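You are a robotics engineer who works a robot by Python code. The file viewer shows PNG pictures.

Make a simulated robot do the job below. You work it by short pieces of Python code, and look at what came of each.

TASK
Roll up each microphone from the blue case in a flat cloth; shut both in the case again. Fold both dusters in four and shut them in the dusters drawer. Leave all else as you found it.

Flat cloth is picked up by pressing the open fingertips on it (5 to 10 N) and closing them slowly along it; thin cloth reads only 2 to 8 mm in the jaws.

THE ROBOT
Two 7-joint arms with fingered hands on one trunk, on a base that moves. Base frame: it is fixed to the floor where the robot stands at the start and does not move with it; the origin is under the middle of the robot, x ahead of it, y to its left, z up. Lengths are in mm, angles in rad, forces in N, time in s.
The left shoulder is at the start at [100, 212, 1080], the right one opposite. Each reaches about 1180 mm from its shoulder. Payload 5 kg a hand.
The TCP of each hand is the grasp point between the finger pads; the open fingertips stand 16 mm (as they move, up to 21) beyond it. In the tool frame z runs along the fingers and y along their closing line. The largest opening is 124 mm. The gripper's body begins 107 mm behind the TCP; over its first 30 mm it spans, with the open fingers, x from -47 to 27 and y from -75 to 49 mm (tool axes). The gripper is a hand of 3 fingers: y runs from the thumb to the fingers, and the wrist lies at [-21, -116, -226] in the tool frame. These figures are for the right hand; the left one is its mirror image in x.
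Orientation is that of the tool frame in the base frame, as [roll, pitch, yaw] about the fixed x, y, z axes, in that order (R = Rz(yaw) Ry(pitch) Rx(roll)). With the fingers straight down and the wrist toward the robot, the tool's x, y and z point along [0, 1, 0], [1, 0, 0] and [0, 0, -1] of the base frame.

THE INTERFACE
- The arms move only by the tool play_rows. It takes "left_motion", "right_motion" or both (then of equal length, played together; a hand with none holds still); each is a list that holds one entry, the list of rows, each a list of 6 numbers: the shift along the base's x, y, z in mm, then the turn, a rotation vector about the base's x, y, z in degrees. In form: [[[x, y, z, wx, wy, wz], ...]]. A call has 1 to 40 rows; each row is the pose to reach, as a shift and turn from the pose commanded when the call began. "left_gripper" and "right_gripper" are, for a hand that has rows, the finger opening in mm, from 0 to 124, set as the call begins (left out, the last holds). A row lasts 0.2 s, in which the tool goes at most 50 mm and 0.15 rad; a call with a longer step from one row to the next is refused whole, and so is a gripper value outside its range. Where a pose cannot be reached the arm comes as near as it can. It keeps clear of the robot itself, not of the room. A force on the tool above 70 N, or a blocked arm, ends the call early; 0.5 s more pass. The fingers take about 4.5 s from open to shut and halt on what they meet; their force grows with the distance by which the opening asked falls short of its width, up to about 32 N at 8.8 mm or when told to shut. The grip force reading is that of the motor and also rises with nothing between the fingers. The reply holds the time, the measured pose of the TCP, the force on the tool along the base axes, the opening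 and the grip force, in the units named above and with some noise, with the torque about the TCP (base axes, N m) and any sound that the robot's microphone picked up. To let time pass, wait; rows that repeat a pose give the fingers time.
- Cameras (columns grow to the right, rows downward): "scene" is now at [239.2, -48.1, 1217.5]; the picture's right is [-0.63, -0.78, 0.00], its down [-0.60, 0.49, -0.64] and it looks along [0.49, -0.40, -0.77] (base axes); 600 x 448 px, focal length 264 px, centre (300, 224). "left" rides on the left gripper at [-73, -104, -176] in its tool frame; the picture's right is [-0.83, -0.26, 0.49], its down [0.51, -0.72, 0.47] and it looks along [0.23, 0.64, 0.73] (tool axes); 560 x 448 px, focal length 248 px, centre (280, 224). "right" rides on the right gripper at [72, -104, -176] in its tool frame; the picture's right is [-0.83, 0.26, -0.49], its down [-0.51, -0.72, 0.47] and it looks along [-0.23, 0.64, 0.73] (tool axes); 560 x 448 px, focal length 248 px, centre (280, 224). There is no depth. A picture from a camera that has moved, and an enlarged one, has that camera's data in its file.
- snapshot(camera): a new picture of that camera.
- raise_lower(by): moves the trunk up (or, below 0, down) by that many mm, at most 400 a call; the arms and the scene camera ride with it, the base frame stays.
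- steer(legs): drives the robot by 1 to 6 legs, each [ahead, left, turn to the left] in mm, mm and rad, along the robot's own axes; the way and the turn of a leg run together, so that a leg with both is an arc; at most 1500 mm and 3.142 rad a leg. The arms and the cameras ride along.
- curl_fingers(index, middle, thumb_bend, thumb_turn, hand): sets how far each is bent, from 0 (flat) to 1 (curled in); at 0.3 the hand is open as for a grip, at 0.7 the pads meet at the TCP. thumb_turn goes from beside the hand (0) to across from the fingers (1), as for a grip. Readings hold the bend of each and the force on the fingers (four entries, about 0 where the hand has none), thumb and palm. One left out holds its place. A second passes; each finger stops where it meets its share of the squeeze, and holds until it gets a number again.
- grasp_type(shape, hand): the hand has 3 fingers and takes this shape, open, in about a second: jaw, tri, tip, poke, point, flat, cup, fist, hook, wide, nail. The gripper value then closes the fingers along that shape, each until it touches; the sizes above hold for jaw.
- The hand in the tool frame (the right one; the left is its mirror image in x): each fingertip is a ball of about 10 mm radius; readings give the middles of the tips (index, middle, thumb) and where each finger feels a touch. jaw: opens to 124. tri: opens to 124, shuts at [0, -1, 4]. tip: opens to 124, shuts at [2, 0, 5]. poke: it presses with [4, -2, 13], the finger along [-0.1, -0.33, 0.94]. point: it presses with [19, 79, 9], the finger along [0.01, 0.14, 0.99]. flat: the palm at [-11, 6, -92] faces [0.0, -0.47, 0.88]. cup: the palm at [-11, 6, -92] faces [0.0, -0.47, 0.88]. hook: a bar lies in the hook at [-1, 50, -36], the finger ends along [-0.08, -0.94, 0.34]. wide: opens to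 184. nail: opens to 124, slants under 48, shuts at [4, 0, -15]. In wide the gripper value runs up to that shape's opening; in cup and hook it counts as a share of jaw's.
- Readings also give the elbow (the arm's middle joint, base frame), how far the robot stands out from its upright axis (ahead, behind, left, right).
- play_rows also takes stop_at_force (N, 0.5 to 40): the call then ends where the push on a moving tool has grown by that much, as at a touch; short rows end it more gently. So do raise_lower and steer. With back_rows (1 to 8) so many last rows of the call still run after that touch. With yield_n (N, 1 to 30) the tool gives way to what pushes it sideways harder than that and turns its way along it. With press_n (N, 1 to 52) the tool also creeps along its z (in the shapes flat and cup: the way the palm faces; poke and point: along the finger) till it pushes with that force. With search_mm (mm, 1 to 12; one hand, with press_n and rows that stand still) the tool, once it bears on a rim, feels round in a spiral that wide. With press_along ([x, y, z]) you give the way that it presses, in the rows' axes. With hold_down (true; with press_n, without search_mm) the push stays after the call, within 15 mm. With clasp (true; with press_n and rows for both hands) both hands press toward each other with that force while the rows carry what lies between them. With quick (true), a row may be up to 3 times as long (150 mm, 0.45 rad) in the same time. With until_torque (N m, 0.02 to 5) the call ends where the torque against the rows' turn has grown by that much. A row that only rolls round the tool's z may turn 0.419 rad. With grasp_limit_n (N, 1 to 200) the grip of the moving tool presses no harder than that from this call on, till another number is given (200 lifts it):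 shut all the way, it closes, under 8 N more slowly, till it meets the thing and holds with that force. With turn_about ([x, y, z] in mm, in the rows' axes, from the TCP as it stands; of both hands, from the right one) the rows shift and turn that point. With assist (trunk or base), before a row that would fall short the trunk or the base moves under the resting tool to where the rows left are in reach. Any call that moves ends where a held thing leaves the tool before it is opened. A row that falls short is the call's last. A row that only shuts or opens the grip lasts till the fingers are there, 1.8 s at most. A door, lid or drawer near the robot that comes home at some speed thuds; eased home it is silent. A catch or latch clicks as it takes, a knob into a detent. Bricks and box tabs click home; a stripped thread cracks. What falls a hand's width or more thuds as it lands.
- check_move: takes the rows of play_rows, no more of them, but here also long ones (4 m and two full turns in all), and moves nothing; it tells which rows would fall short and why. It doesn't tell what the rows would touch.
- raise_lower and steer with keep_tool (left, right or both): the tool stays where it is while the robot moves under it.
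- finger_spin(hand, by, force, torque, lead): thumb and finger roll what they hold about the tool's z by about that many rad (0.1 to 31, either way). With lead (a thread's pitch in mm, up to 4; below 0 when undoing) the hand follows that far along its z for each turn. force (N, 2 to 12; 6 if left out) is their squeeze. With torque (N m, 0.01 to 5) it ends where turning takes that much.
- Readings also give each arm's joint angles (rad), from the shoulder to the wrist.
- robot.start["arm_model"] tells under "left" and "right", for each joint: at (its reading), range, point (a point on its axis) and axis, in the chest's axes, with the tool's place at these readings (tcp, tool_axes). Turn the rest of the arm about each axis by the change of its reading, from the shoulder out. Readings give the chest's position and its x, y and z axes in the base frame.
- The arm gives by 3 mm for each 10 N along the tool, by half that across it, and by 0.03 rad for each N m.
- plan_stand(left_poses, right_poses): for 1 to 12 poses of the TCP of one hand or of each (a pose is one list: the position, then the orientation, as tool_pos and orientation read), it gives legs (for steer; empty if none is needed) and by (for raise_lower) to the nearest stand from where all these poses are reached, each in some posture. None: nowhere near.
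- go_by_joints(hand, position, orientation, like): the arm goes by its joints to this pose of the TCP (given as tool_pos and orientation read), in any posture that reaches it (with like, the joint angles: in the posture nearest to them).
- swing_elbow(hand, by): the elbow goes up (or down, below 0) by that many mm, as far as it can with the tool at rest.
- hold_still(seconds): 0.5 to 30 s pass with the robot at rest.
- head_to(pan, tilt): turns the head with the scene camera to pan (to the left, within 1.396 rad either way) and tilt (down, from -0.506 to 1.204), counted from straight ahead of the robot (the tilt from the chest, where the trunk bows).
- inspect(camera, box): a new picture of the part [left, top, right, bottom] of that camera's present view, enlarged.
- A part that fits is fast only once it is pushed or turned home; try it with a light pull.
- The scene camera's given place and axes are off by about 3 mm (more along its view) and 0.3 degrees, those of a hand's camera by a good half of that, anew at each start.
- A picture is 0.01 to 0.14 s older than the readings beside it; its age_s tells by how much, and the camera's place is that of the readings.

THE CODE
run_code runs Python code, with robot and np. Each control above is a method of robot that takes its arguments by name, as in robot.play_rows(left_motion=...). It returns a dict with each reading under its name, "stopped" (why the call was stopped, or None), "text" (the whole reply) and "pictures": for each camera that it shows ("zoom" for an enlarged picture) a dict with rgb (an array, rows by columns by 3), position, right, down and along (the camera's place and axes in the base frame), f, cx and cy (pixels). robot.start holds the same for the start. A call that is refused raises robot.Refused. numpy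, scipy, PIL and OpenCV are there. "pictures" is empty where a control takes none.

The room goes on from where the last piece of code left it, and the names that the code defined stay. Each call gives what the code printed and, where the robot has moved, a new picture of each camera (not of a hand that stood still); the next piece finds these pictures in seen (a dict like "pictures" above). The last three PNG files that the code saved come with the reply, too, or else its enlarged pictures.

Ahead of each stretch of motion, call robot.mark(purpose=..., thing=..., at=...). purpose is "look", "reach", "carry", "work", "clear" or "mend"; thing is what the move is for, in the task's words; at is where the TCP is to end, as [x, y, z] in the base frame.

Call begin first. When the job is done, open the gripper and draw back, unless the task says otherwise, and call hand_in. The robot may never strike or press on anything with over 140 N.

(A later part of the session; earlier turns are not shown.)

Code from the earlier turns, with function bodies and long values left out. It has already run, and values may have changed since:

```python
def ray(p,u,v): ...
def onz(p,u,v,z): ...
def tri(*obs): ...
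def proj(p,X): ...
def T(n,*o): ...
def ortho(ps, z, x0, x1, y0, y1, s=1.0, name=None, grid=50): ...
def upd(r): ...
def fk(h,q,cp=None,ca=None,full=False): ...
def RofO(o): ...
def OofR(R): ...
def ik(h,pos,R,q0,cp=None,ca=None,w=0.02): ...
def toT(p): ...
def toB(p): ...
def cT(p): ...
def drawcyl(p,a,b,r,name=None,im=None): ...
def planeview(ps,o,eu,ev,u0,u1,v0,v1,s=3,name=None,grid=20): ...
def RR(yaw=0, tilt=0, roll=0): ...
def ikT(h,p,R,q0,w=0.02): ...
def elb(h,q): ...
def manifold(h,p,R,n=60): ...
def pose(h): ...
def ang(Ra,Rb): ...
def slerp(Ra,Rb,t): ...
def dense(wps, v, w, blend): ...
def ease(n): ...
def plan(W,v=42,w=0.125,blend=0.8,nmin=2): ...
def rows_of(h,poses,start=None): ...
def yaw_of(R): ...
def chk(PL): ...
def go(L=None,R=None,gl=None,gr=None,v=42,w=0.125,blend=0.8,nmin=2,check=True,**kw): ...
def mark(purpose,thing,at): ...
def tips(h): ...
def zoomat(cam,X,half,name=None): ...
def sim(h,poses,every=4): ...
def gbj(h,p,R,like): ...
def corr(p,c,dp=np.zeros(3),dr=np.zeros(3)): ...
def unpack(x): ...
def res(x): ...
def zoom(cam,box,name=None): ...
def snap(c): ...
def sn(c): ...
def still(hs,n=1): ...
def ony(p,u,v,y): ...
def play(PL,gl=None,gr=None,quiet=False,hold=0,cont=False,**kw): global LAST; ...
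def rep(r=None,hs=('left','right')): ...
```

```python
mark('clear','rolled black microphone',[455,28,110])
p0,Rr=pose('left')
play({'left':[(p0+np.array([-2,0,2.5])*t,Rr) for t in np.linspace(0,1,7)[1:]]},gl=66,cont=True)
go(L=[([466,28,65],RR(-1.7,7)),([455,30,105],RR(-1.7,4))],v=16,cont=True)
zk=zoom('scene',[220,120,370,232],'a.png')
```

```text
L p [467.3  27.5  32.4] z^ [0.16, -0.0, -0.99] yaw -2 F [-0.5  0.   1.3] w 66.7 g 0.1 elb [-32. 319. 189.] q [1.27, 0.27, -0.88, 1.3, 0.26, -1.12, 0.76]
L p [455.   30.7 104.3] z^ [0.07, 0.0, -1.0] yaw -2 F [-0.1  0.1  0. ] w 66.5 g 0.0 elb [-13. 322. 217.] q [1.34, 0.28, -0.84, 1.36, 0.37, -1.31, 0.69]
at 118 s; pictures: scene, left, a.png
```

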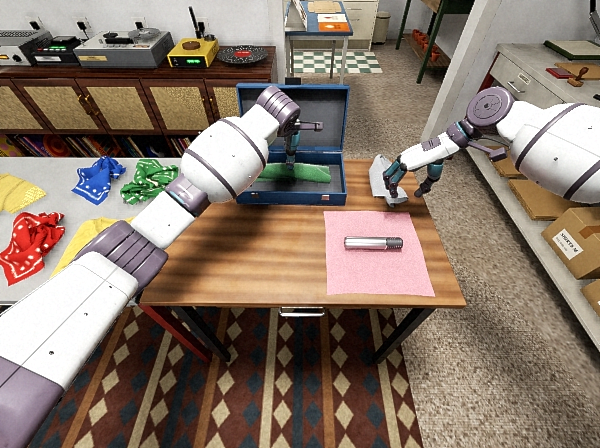

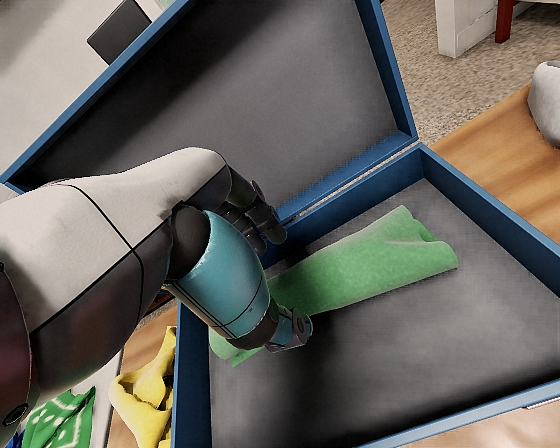

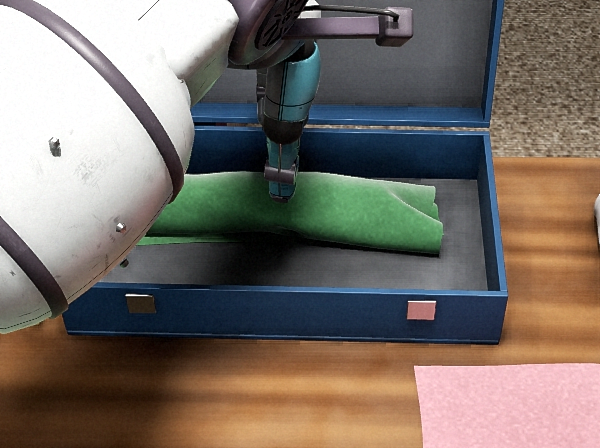

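```python
zk=zoom('scene',[310,190,450,305]); ortho([zk],4,0,360,-380,-30,2.0,'c.png',grid=20)
mark('reach','pink cloth',[289,-205,25])
go(L=[([420,15,112],RR(-12)),([310,-90,105],RR(-75)),([289,-107,70],RR(-90)),([289,-107,25],RR(-90))],R=[([286,-303,70],RR(90)),([286,-303,25],RR(90))],gl=44,gr=44,v=34,w=0.135,blend=1)
zk=zoom('scene',[310,165,440,262],'a.png')
print(tips('right'),tips('left'))
```

```text
L p [ 288.1 -107.5   25. ] z^ [0.0, -0.0, -1.0] yaw -90 F [-0.1  0.3  0. ] w 44.4 g 0.0 elb [-17. 304. 203.] q [1.32, 0.24, -0.96, 1.31, 1.29, -1.27, -0.8]
R p [ 285.5 -303.2   25.1] z^ [-0.0, 0.0, -1.0] yaw 90 F [-0.1  0.1  0. ] w 44.0 g 0.0 elb [-109. -555.  319.] q [1.44, 0.88, -1.19, 1.32, 1.89, -1.23, -1.33]
[[ 276.7 -271.7   20.6]
 [ 301.3 -271.3   20.2]
 [ 285.8 -336.8   22.3]] [[ 280.8 -138.8   20. ]
 [ 303.8 -139.3   20.6]
 [ 288.   -74.5   22. ]]
at 121 s; pictures: scene, right, left, c.png, a.png
```

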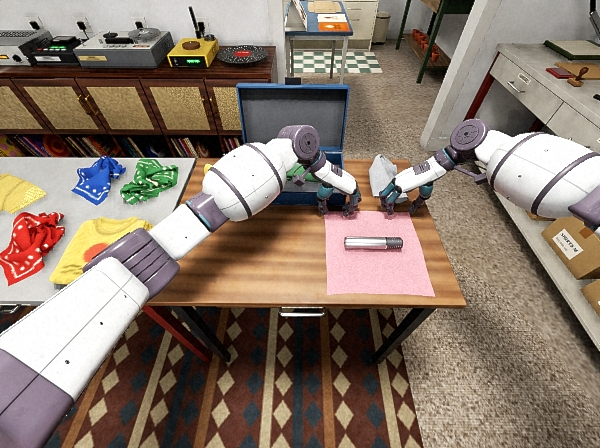

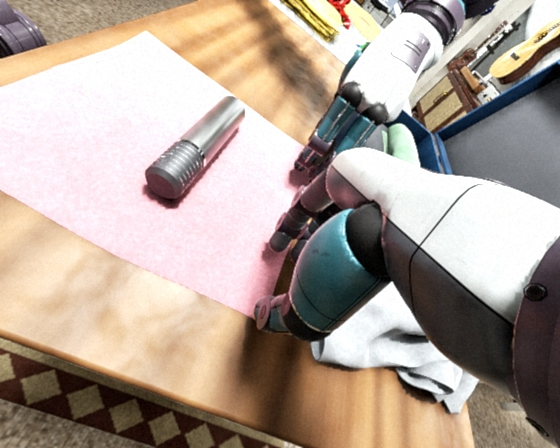

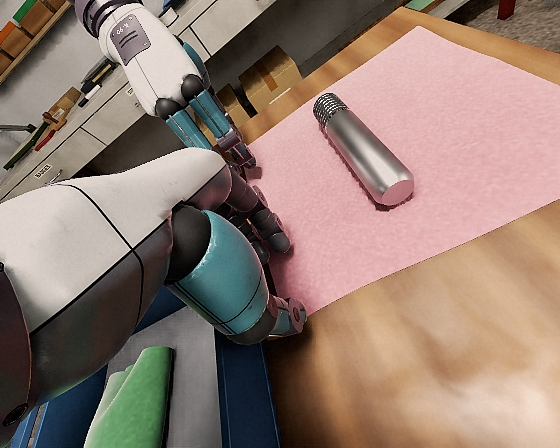

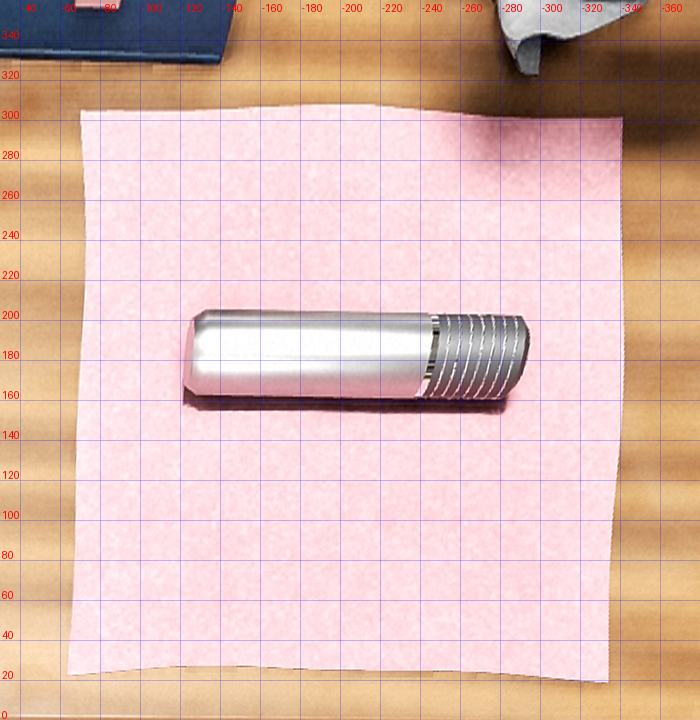

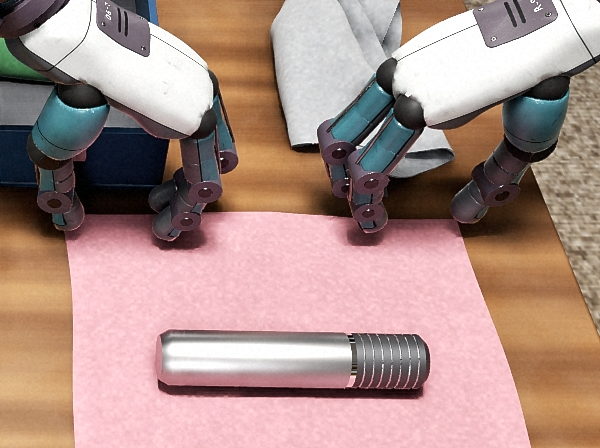

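```python
mark('work','pink cloth',[287,-205,17])
pl,pr=pose('left'),pose('right')
play({'left':[(pl[0]+[0,-1,-4],RR(-90))]*5,'right':[(pr[0]+[-1,4,-4],RR(90))]*5},press_n=6)
pl,pr=pose('left'),pose('right')
ts=list(np.linspace(0,1,9)[1:])+[1,1]
play({'left':[(pl[0]+[0,-21*t,0],pl[1]) for t in ts],'right':[(pr[0]+[0,21*t,0],pr[1]) for t in ts]},gl=0,gr=0,press_n=7,grasp_limit_n=16)
zk=zoom('scene',[310,165,440,262],'a.png')
```

```text
L p [ 288.7 -108.7   18.7] z^ [0.0, -0.0, -1.0] yaw -90 F [0.6 0.3 4.9] w 44.4 g 0.0 elb [-18. 301. 201.] q [1.31, 0.24, -0.96, 1.29, 1.29, -1.26, -0.83]
R p [ 284.8 -298.6   13.5] z^ [-0.0, 0.0, -1.0] yaw 90 F [-0.2 -0.5  7.1] w 44.3 g 0.1 elb [-108. -551.  312.] q [1.42, 0.87, -1.19, 1.31, 1.89, -1.22, -1.34]
L p [ 287.7 -128.9   18.7] z^ [0.0, 0.0, -1.0] yaw -90 F [-1.1  1.4  5.1] w 0.0 g 15.7 elb [-14. 284. 202.] q [1.32, 0.2, -0.97, 1.27, 1.28, -1.26, -0.81]
R p [ 284.3 -278.6   14.4] z^ [0.0, -0.01, -1.0] yaw 90 F [-1.3 -2.1  8.5] w 0.0 g 15.8 elb [-103. -547.  310.] q [1.43, 0.86, -1.19, 1.34, 1.86, -1.21, -1.29]
at 125 s; pictures: scene, right, left, a.png
```

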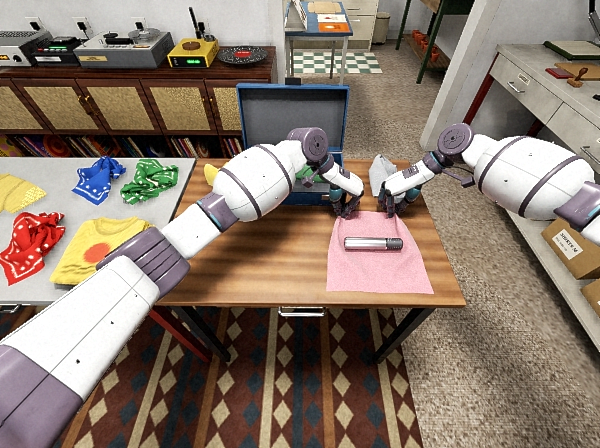

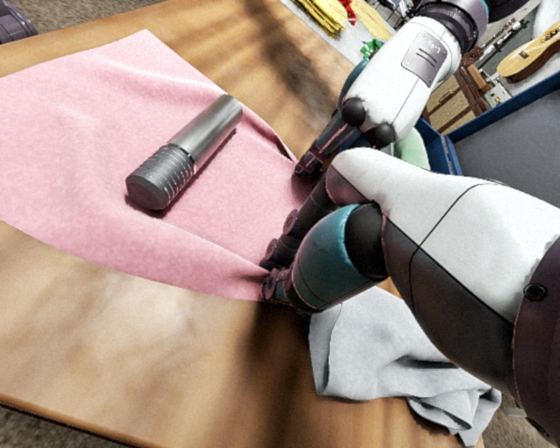

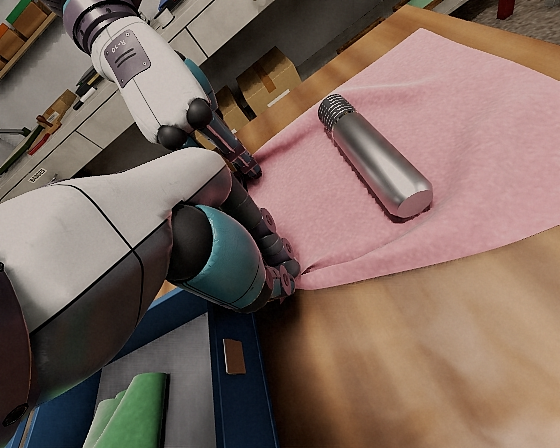

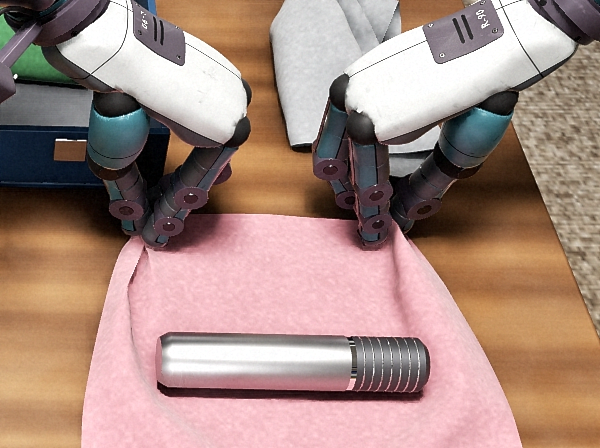

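```python
mark('work','pink cloth',[120,-204,32])
arc=[(280,30,0),(262,52,5),(230,74,12),(190,84,20),(155,74,30),(130,54,39),(119,31,46)]
PL=plan({'left':[([x+1,-129,z+3],RR(-90,0,a)) for x,z,a in arc],'right':[([x-1,-278,z-1],RR(90,0,-a)) for x,z,a in arc]},v=16,w=0.09)
sim('left',PL['left'],6)
if chk(PL): play(PL)
zk=zoom('scene',[310,195,450,300],'a.png')
```

```text
0 [ 286.  -128.9   22.2] [1.32, 0.21, -0.97, 1.28, 1.27, -1.26, -0.8] [-16. 286. 203.] 0.0
6 [ 220.8 -129.    79.4] [1.26, 0.34, -1.0, 1.72, 1.04, -1.21, -0.59] [-44. 347. 187.] 0.0
12 [ 135.9 -129.    60.1] [1.06, 0.44, -1.1, 2.08, 0.46, -1.09, -0.46] [-121.  390.  130.] 0.0
15 [ 120. -129.   34.] [0.96, 0.45, -1.15, 2.11, 0.22, -1.0, -0.46] [-160.  397.  105.] 0.0
16 rows: every row is in reach
L p [ 120.9 -129.5   30.2] z^ [0.72, -0.0, -0.7] yaw -90 F [ 0.  -0.1  0. ] w 0.0 g 3.3 elb [-158.  399.  106.] q [0.96, 0.46, -1.16, 2.11, 0.22, -0.99, -0.45]
R p [ 118.2 -277.    25.2] z^ [0.72, 0.01, -0.69] yaw 91 F [-0.1 -0.9  0.5] w 0.0 g 16.0 elb [-321. -672.  380.] q [0.96, 1.38, -1.15, 2.15, 1.01, -0.2, -0.97]
at 129 s; pictures: scene, right, left, a.png
```

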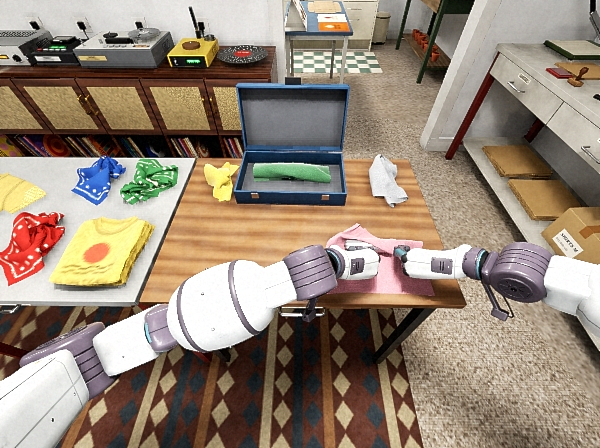

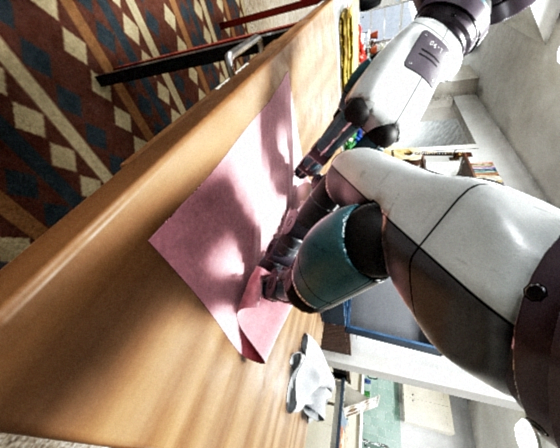

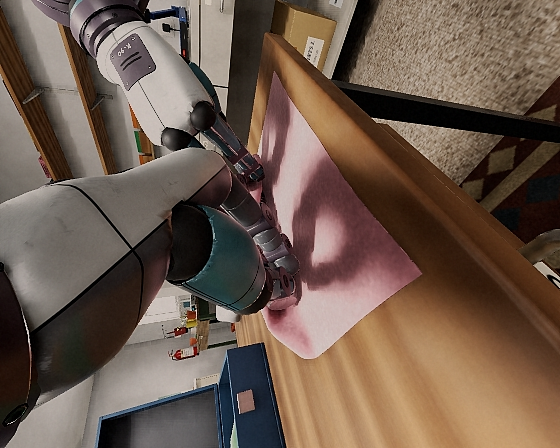

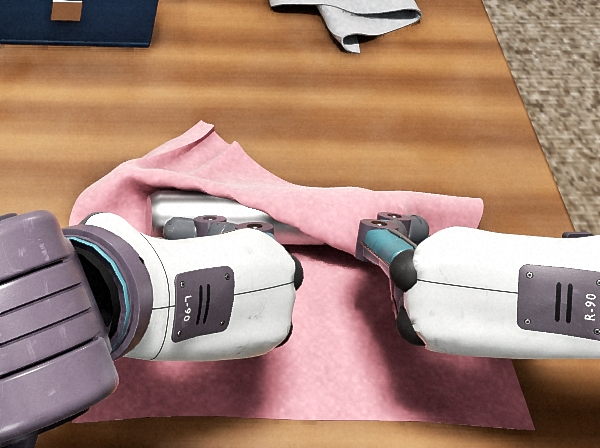

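```python
zk=zoom('scene',[320,215,390,267],'a.png'); ortho([zk],6,130,290,-260,-50,4,'c.png',grid=20); a=zoom('left',[230,260,370,372],'b.png')
```

```text
at 132 s; pictures: a.png, c.png, b.png
```

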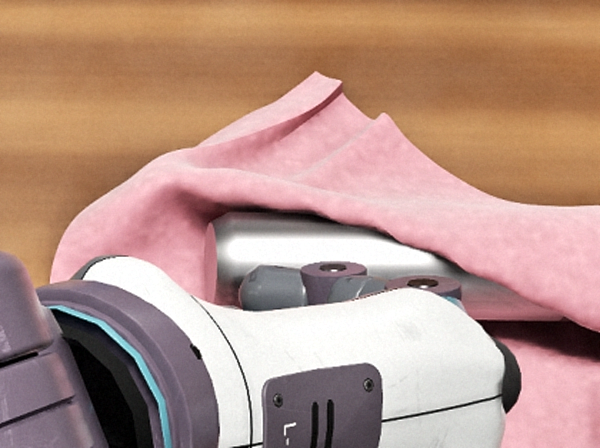

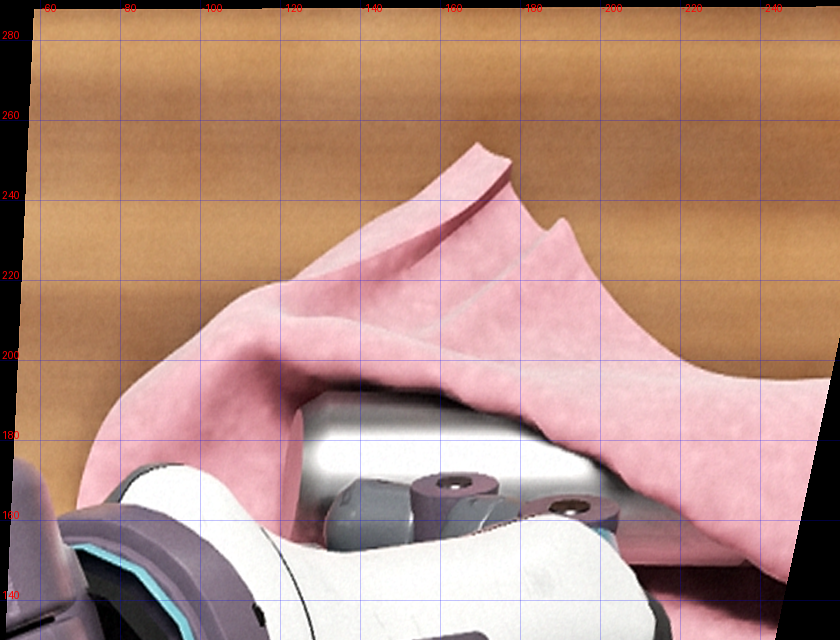

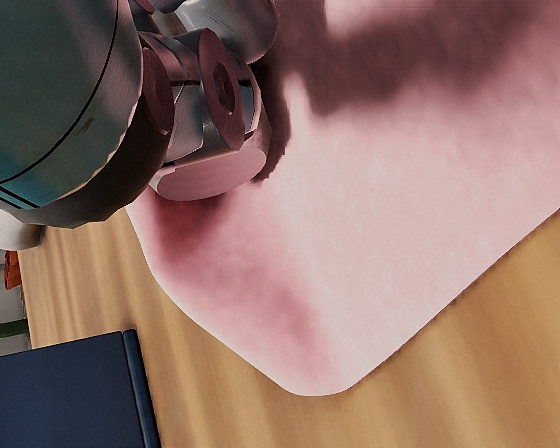

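```python
mark('mend','pink cloth',[230,-172,60])
go(L=[([112,-129,62],RR(-90,0,38)),([170,-150,80],RR(-90,0,16)),([230,-172,58],RR(-90))],gl=48,v=28)
zk=zoom('scene',[320,195,410,262],'a.png'); a=zoom('left',[220,180,440,400],'b.png'); ortho([a],6,130,290,-260,-50,4,'c.png',grid=20)
```

```text
L p [ 229.8 -171.5   58.4] z^ [0.0, 0.0, -1.0] yaw -90 F [-0.6  0.1  0.1] w 47.1 g 0.0 elb [-21. 280. 192.] q [1.3, 0.2, -0.98, 1.47, 1.19, -1.31, -0.62]
at 134 s; pictures: scene, left, a.png, b.png, c.png
```

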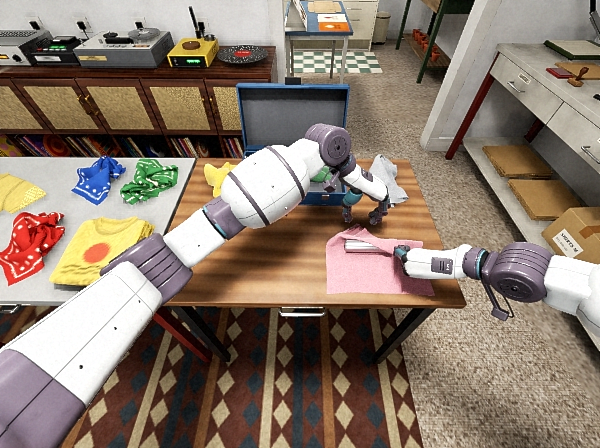

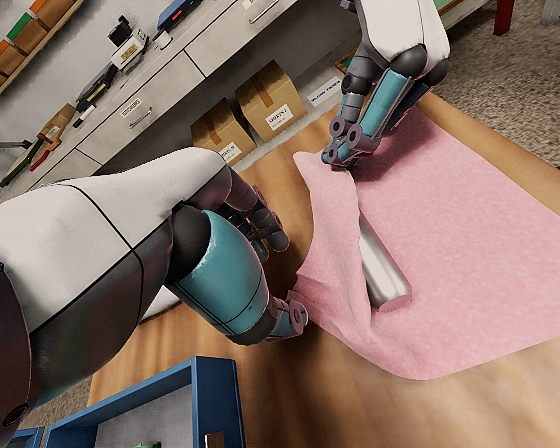

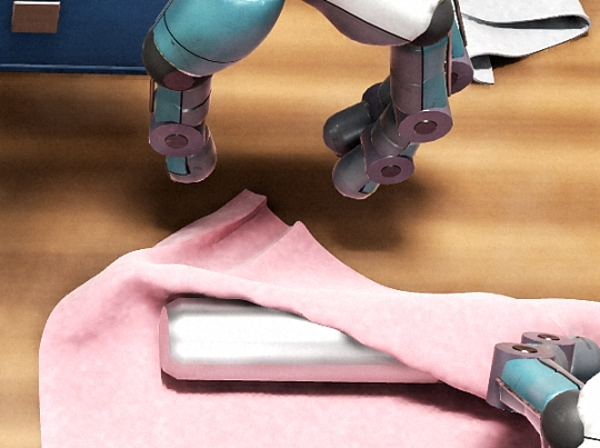

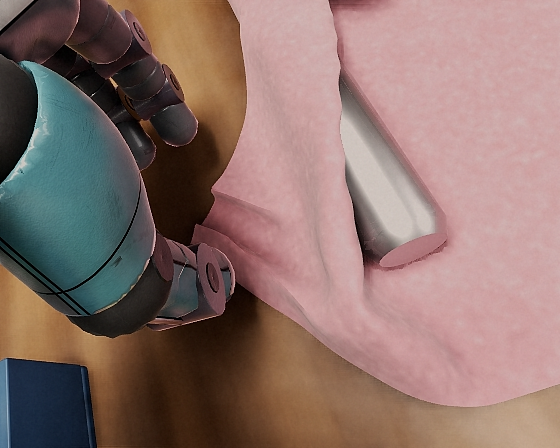

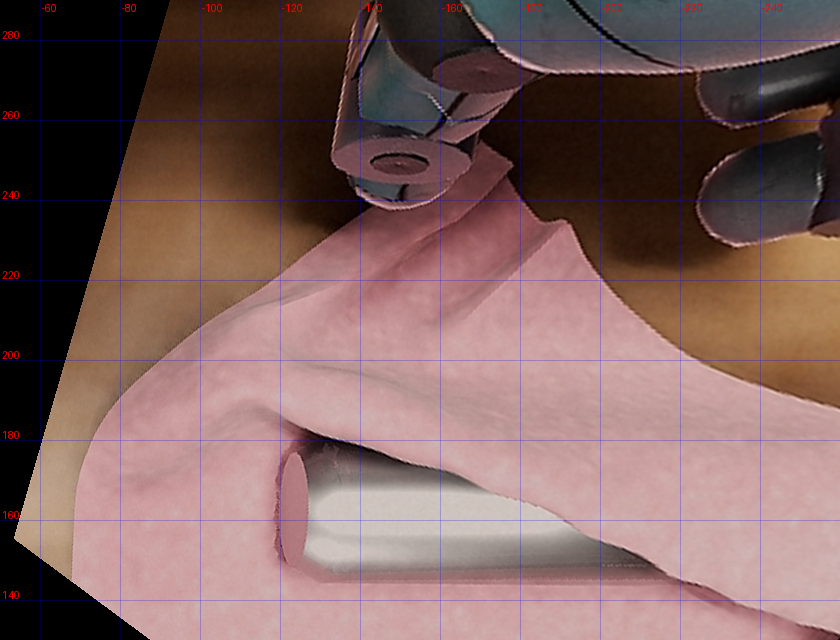

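```python
mark('mend','pink cloth',[226,-168,18])
go(L=[([226,-168,25],RR(-100))],gl=42,v=16,quiet=True)
pl=pose('left')
play({'left':[(pl[0]+[0,0,-5],RR(-100))]*4},press_n=7)
pl=pose('left')
play({'left':[pl]*10},gl=0,press_n=8,grasp_limit_n=20)
zk=zoom('scene',[320,195,410,262],'a.png')
go(L=[([220,-160,42],RR(-98,0,4))],v=10)
zk=zoom('scene',[320,195,410,262],'b.png')
```

```text
L p [ 225.8 -169.    18.3] z^ [0.01, 0.0, -1.0] yaw -100 F [ 1.  -0.3  9. ] w 42.9 g 0.0 elb [-23. 272. 189.] q [1.29, 0.18, -1.01, 1.37, 1.29, -1.31, -0.86]
L p [ 226.2 -169.7   18.6] z^ [0.0, 0.0, -1.0] yaw -100 F [-1.6 -0.7  7.7] w 0.0 g 19.8 elb [-22. 271. 189.] q [1.29, 0.18, -1.01, 1.36, 1.29, -1.31, -0.86]
L p [ 220.1 -158.5   37.6] z^ [0.07, -0.01, -1.0] yaw -98 F [-0.1  0.1 -0.1] w 0.0 g 19.9 elb [-30. 296. 185.] q [1.27, 0.23, -1.0, 1.49, 1.23, -1.29, -0.78]
at 143 s; pictures: scene, left, a.png, b.png
```

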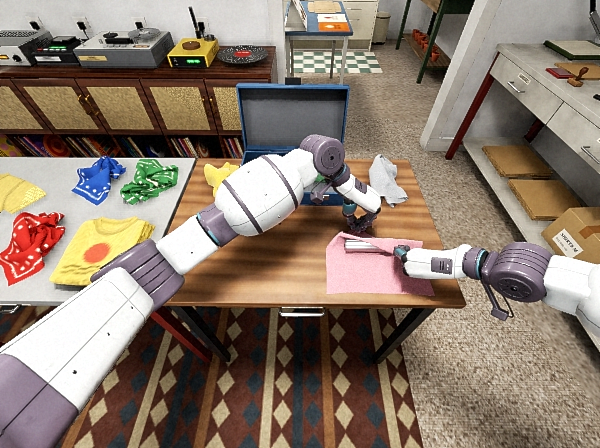

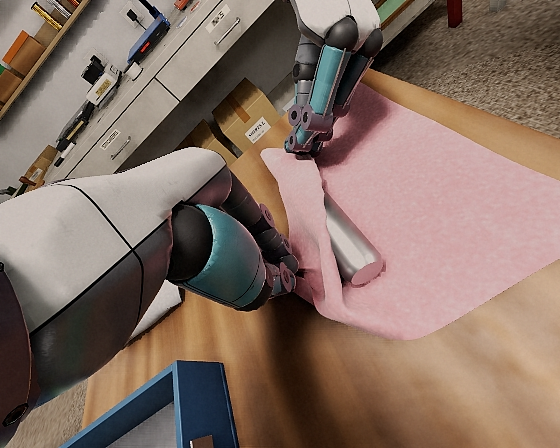

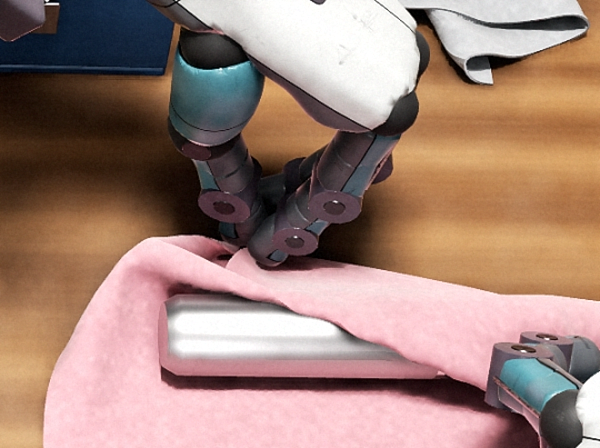

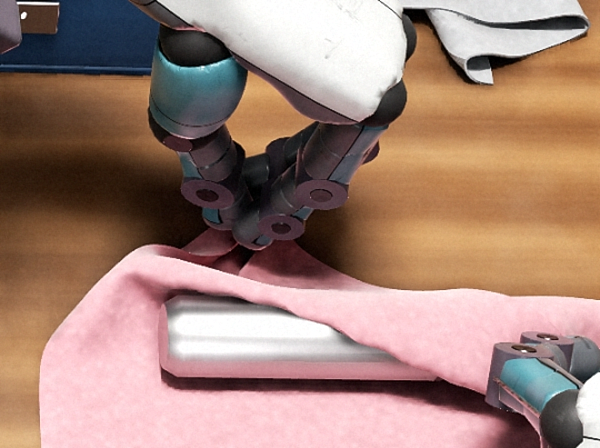

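```python
mark('mend','pink cloth',[122,-130,31])
go(L=[([205,-150,60],RR(-95,0,10)),([178,-138,74],RR(-92,0,20)),([148,-131,68],RR(-90,0,31)),([127,-130,48],RR(-90,0,40)),([122,-130,31],RR(-90,0,46))],v=14,w=0.09)
zk=zoom('scene',[310,205,450,310],'a.png')
```

```text
L p [ 122.2 -130.4   31. ] z^ [0.72, 0.0, -0.69] yaw -90 F [-0.1 -0.1  0.1] w 0.0 g 20.1 elb [-161.  395.  103.] q [0.95, 0.45, -1.14, 2.1, 0.22, -1.0, -0.47]
at 146 s; pictures: scene, left, a.png
```

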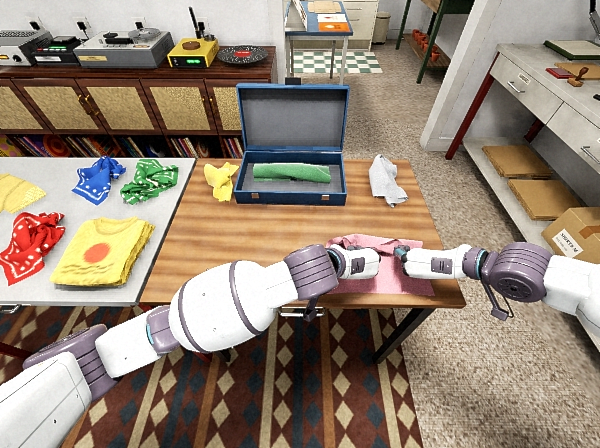

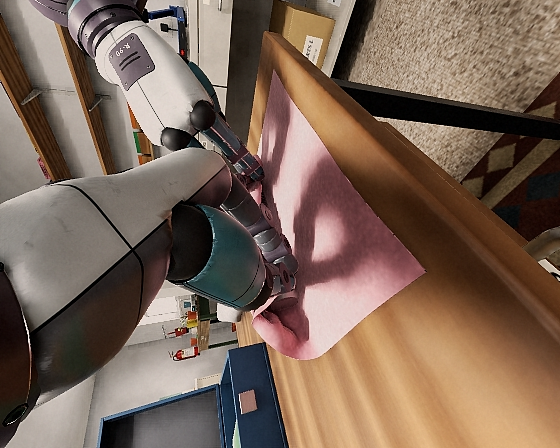

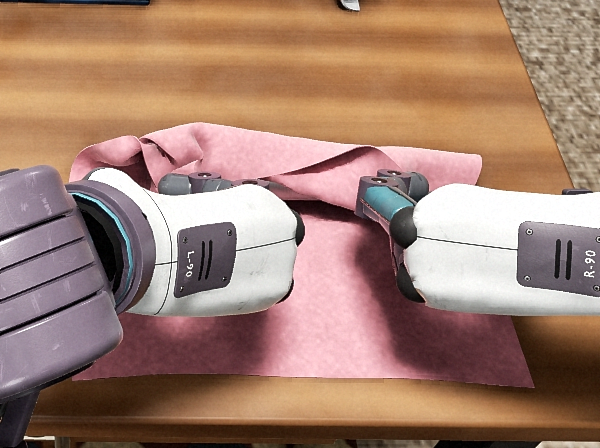

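```python
zk=zoom('scene',[322,218,392,270],'a.png'); zk2=zoom('scene',[365,218,435,270],'b.png'); a=zoom('left',[220,230,360,380],'c.png')
```

```text
at 149 s; pictures: a.png, b.png, c.png
```

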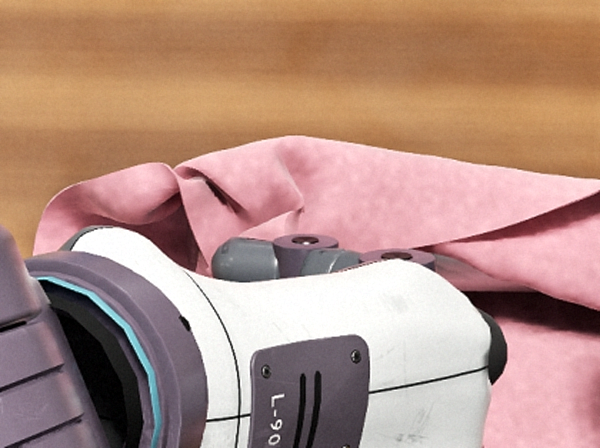

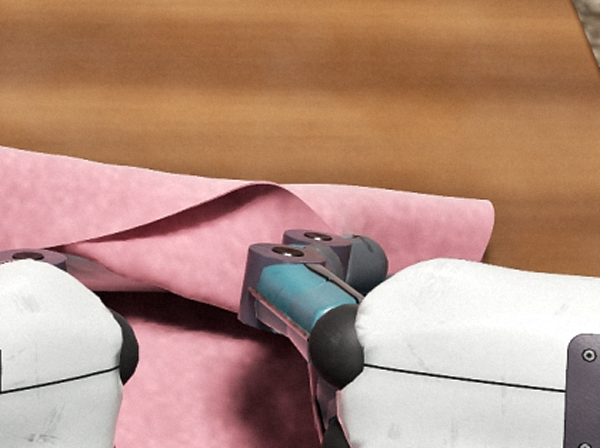

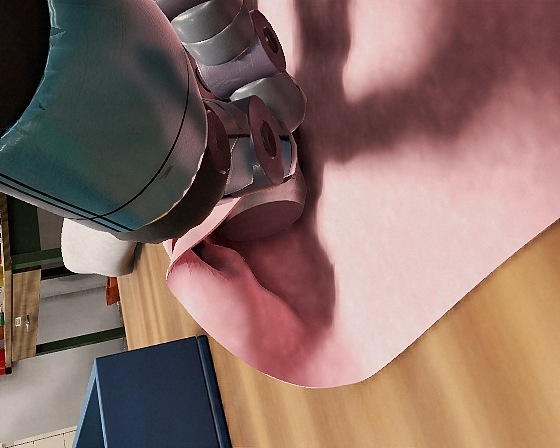

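```python
mark('work','pink cloth',[78,-204,30])
go(L=[([95,-125,33],RR(-90,0,46)),([72,-123,31],RR(-90,0,46))],R=[([102,-279,28],RR(90,0,-46)),([86,-280,27],RR(90,0,-46))],v=9)
zk=zoom('scene',[310,205,450,310],'a.png')
```

```text
L p [  71.8 -121.9   31. ] z^ [0.72, 0.0, -0.69] yaw -90 F [ 0.1 -0.2 -0.2] w 0.0 g 20.0 elb [-191.  405.   91.] q [0.88, 0.48, -1.16, 2.2, 0.13, -1.05, -0.45]
R p [  86.5 -280.2   26.8] z^ [0.72, 0.0, -0.69] yaw 90 F [-0.2 -0.6 -0.1] w 0.0 g 16.1 elb [-343. -677.  394.] q [0.81, 1.43, -1.06, 2.21, 0.79, -0.18, -0.78]
at 152 s; pictures: scene, right, left, a.png
```

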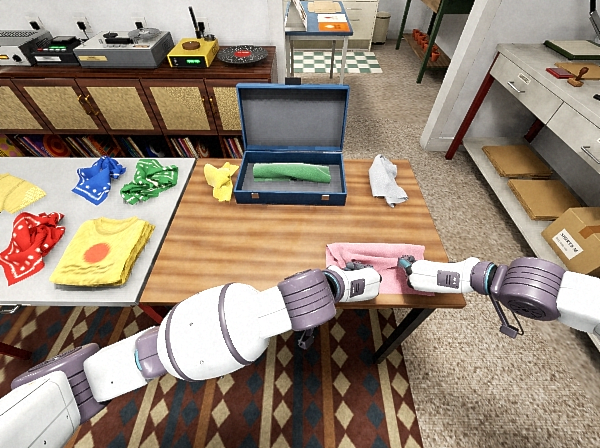

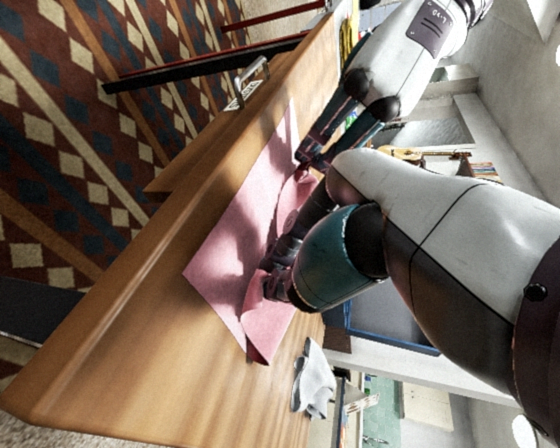

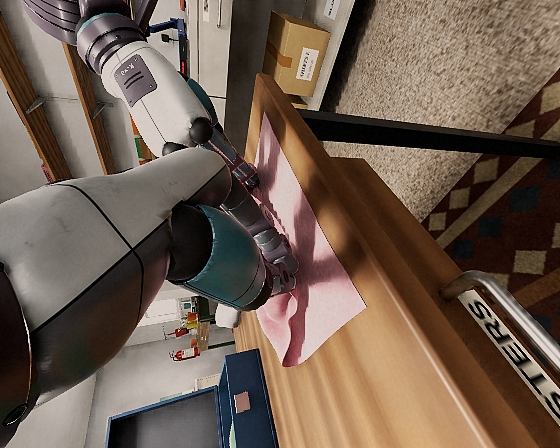

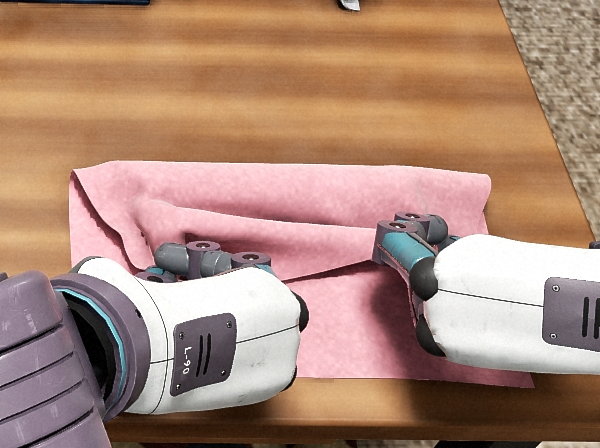

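```python
mark('clear','pink cloth',[60,-204,85])
pl,pr=pose('left'),pose('right')
ts=np.linspace(0,1,6)[1:]
play({'left':[(pl[0]+np.array([-5,14,0])*t,pl[1]) for t in ts],'right':[(pr[0]+np.array([-5,-14,0])*t,pr[1]) for t in ts]},gl=40,gr=40,quiet=True,cont=True)
mark('reach','silver microphone in the pink cloth',[112,-204,65])
PL=plan({'left':[([46,-104,44],RR(-90,0,45)),([60,-60,95],RR(-88,0,28)),([200,60,120],RR(-80,0,0))],'right':[([62,-298,42],RR(90,0,-45)),([75,-300,80],RR(70,8,-28)),([112,-204,65],RR(0,30))]},v=34,blend=1)
sim('right',PL['right'],5)
if chk(PL): play(PL,cont=True)
zk=zoom('scene',[310,205,450,310],'a.png'); ortho([zk],4,0,230,-370,-40,2.5,'c.png',grid=20)
```

```text
0 [  74.8 -295.5   31.6] [0.83, 1.48, -1.09, 2.23, 0.85, -0.14, -0.81] [-352. -682.  416.] 0.0
5 [  76.  -295.6   77.5] [0.82, 1.52, -0.96, 2.3, 0.75, -0.3, -0.15] [-356. -684.  435.] 0.0
10 [  94.  -250.7   72.3] [0.46, 1.31, -0.65, 2.37, -0.06, -0.63, 0.89] [-361. -664.  332.] 0.0
15 [ 111.1 -206.3   65.4] [0.38, 0.92, -0.57, 2.39, -0.29, -1.06, 1.14] [-376. -577.  171.] 0.0
16 [ 112. -204.   65.] [0.38, 0.9, -0.57, 2.39, -0.31, -1.08, 1.15] [-376. -570.  163.] 0.0
17 rows: every row is in reach
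L p [199.8  60.  119.4] z^ [-0.01, -0.0, -1.0] yaw -80 F [-0.1  0.2 -0.2] w 37.7 g 0.1 elb [-99. 477. 213.] q [1.2, 0.63, -0.8, 1.83, 1.34, -1.35, -0.52]
R p [ 112.2 -204.1   64.8] z^ [0.5, 0.0, -0.87] yaw -0 F [-0.  -0.5  0. ] w 39.2 g 0.1 elb [-364. -582.  179.] q [0.43, 0.94, -0.63, 2.39, -0.32, -1.1, 1.21]
at 157 s; pictures: scene, right, left, a.png, c.png
```

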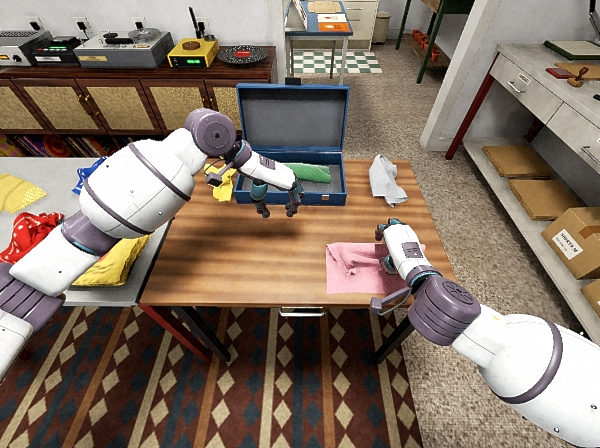

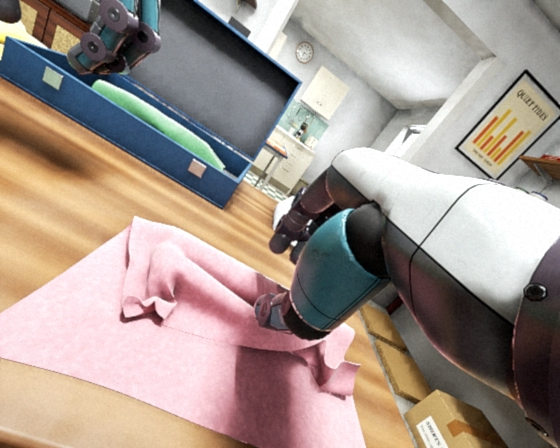

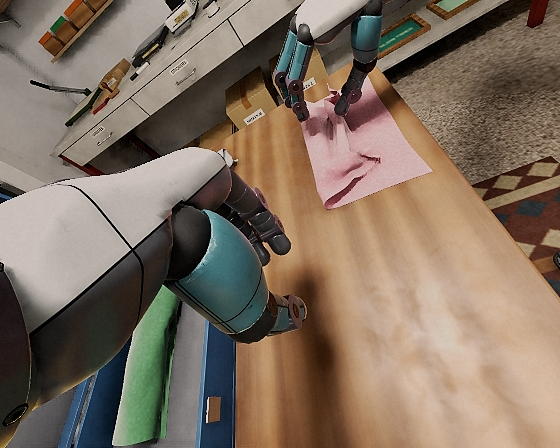

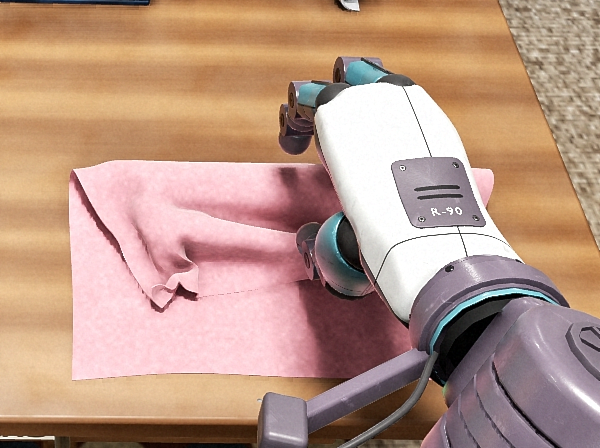

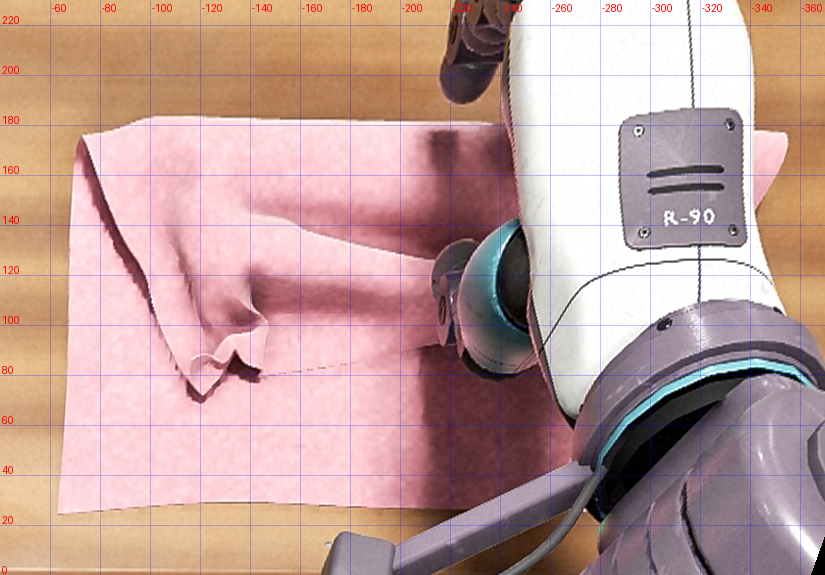

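```python
r=upd(robot.grasp_type(shape='flat',hand='right'))
r=upd(robot.curl_fingers(index=0.02,middle=0.02,thumb_bend=0.0,thumb_turn=0.0,hand='right'))
mark('reach','silver microphone in the pink cloth',[82,-203,-43])
go(R=[([82,-203,-22],RR(0,26))],v=26,cont=True)
print(tips('right'))
go(R=[([82,-203,-52],RR(0,26))],v=4,stop_at_force=3)
print(tips('right'))
a=zoom('left',[290,70,450,230],'a.png'); zk=zoom('scene',[310,205,450,310],'b.png')
```

```text
R p [  82.1 -202.9  -21.9] z^ [0.44, -0.0, -0.9] yaw -0 F [ 0.2 -0.6  0.5] w 209.0 g 0.1 elb [-394. -570.  163.] q [0.33, 0.9, -0.68, 2.29, -0.42, -1.03, 1.27]
[[ 172.7 -188.6   46.5]
 [ 188.3 -218.6   52.1]
 [ -17.8  -69.4   52.5]]
STOPPED: stopped in row 7 (right hand): the force on the tool changed by as much as was asked; the commanded pose now l
R p [  83.3 -202.6  -35.6] z^ [0.44, 0.0, -0.9] yaw 0 F [ 0.2 -1.   0.6] w 209.3 g 0.1 elb [-399. -566.  159.] q [0.32, 0.89, -0.68, 2.26, -0.44, -0.99, 1.28]
[[ 176.2 -187.    39.8]
 [ 189.5 -217.5   38.5]
 [ -15.3  -69.7   38.1]]
at 163 s; pictures: scene, right, a.png, b.png
```

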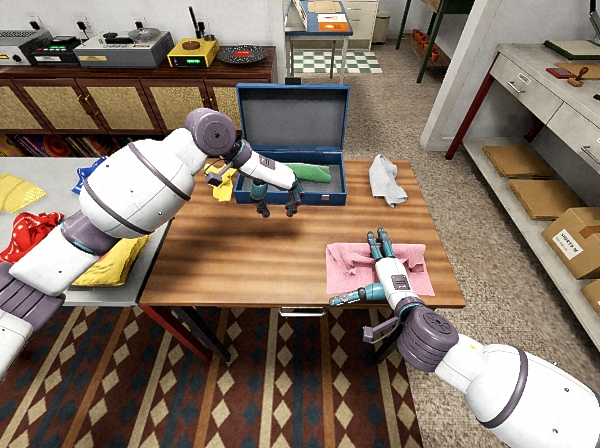

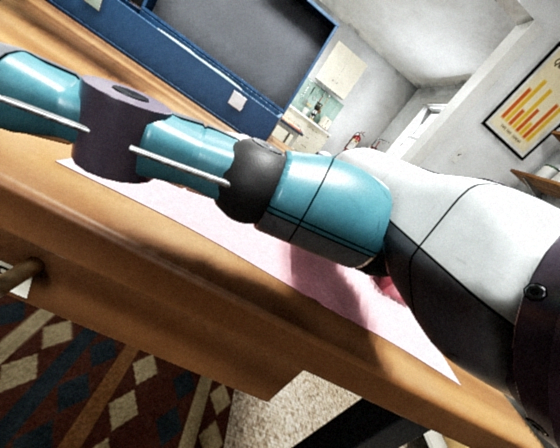

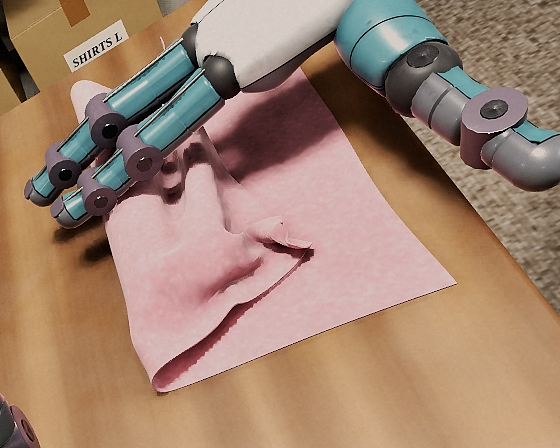

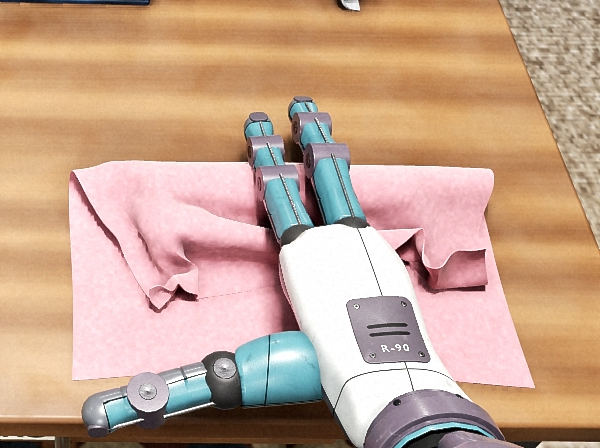

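```python
mark('work','silver microphone in the pink cloth',[166,-203,-50])
p0=pose('right')[0]
play({'right':[(p0+[0,0,-2],RR(0,26))]*3},press_n=4,press_along=[0,0,-1],quiet=True)
p0=pose('right')[0]
PL=plan({'right':[(p0+[82,0,-11],RR(0,26))]},v=9)
play(PL,press_n=4,press_along=[0,0,-1])
print(tips('right'))
a=zoom('left',[270,70,430,230],'a.png'); zk=zoom('scene',[310,195,450,300],'b.png'); ortho([zk],4,0,260,-370,-40,2.0,'c.png',grid=20)
```

```text
R p [ 163.6 -203.3  -50.7] z^ [0.44, -0.0, -0.9] yaw -0 F [-0.2 -0.5  1.5] w 210.7 g 0.3 elb [-350. -537.  132.] q [0.47, 0.8, -0.68, 2.1, -0.33, -0.94, 1.19]
[[ 257.7 -187.7   29.3]
 [ 270.1 -219.    22.8]
 [  66.5  -69.5   23.3]]
at 167 s; pictures: scene, right, a.png, b.png, c.png
```

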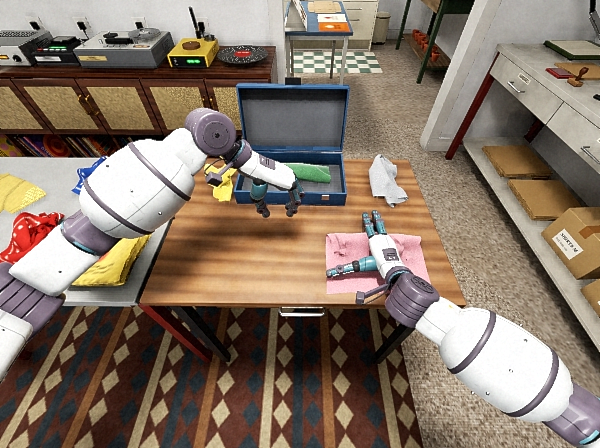

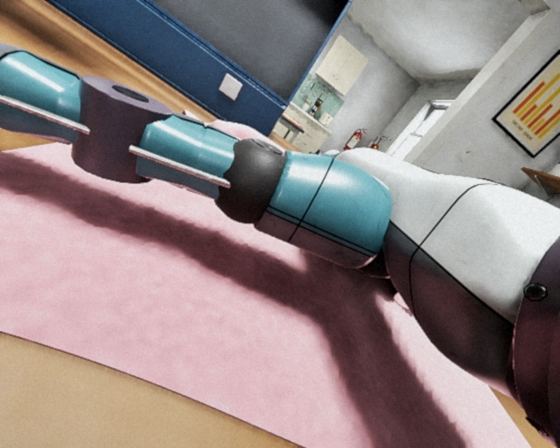

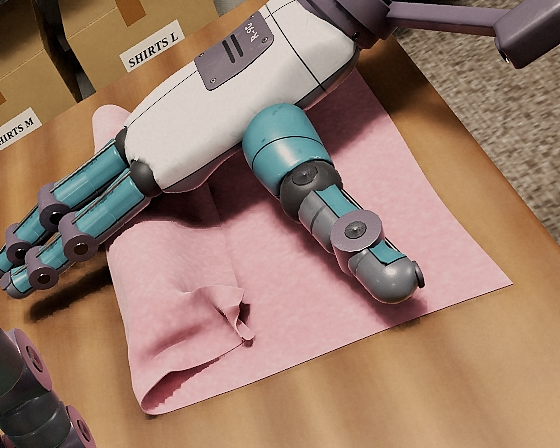

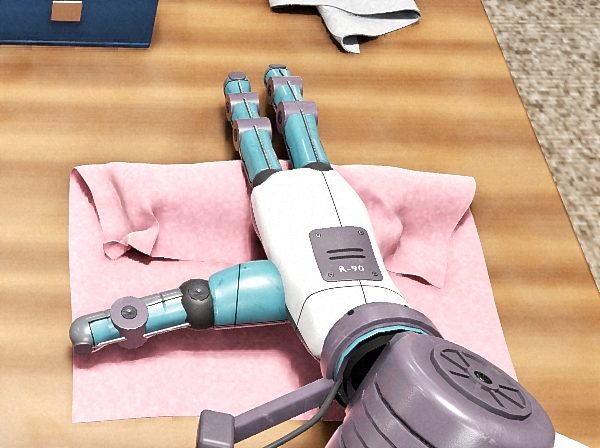

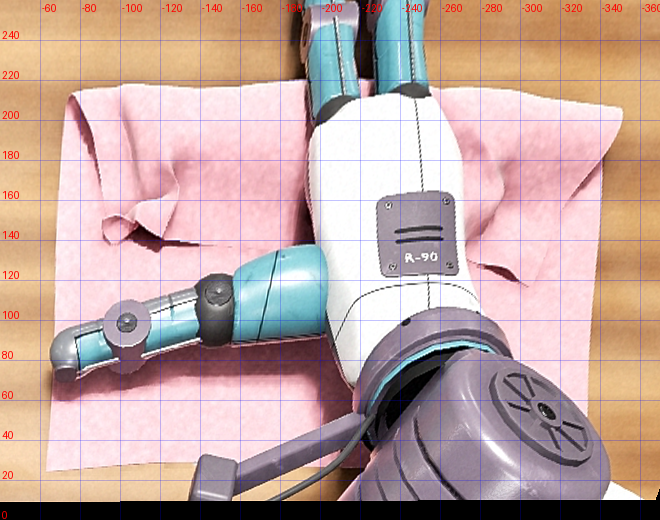

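```python
mark('work','silver microphone in the pink cloth',[18,-203,-32])
p0=pose('right')[0]
play({'right':[(p0+[0,0,-1.5],RR(0,26))]*3},press_n=4.5,press_along=[0,0,-1],quiet=True)
p0=pose('right')[0]
PL=plan({'right':[(p0+[-146,0,17],RR(0,26))]},v=8)
if chk(PL): play(PL,press_n=4.5,press_along=[0,0,-1])
print(tips('right'))
a=zoom('left',[300,70,460,230],'a.png'); zk=zoom('scene',[310,205,450,310],'b.png'); ortho([zk],4,0,200,-370,-40,2.0,'c.png',grid=20)
```

```text
21 rows: every row is in reach
R p [  18.7 -203.   -39.6] z^ [0.44, -0.0, -0.9] yaw 0 F [ 0.2 -0.1  1.9] w 210.8 g 0.1 elb [-461. -567.  164.] q [0.12, 0.89, -0.6, 2.34, -0.57, -0.98, 1.29]
[[ 113.1 -186.    42.2]
 [ 124.7 -217.4   38. ]
 [ -79.9  -69.4   32.9]]
at 174 s; pictures: scene, right, a.png, b.png, c.png
```

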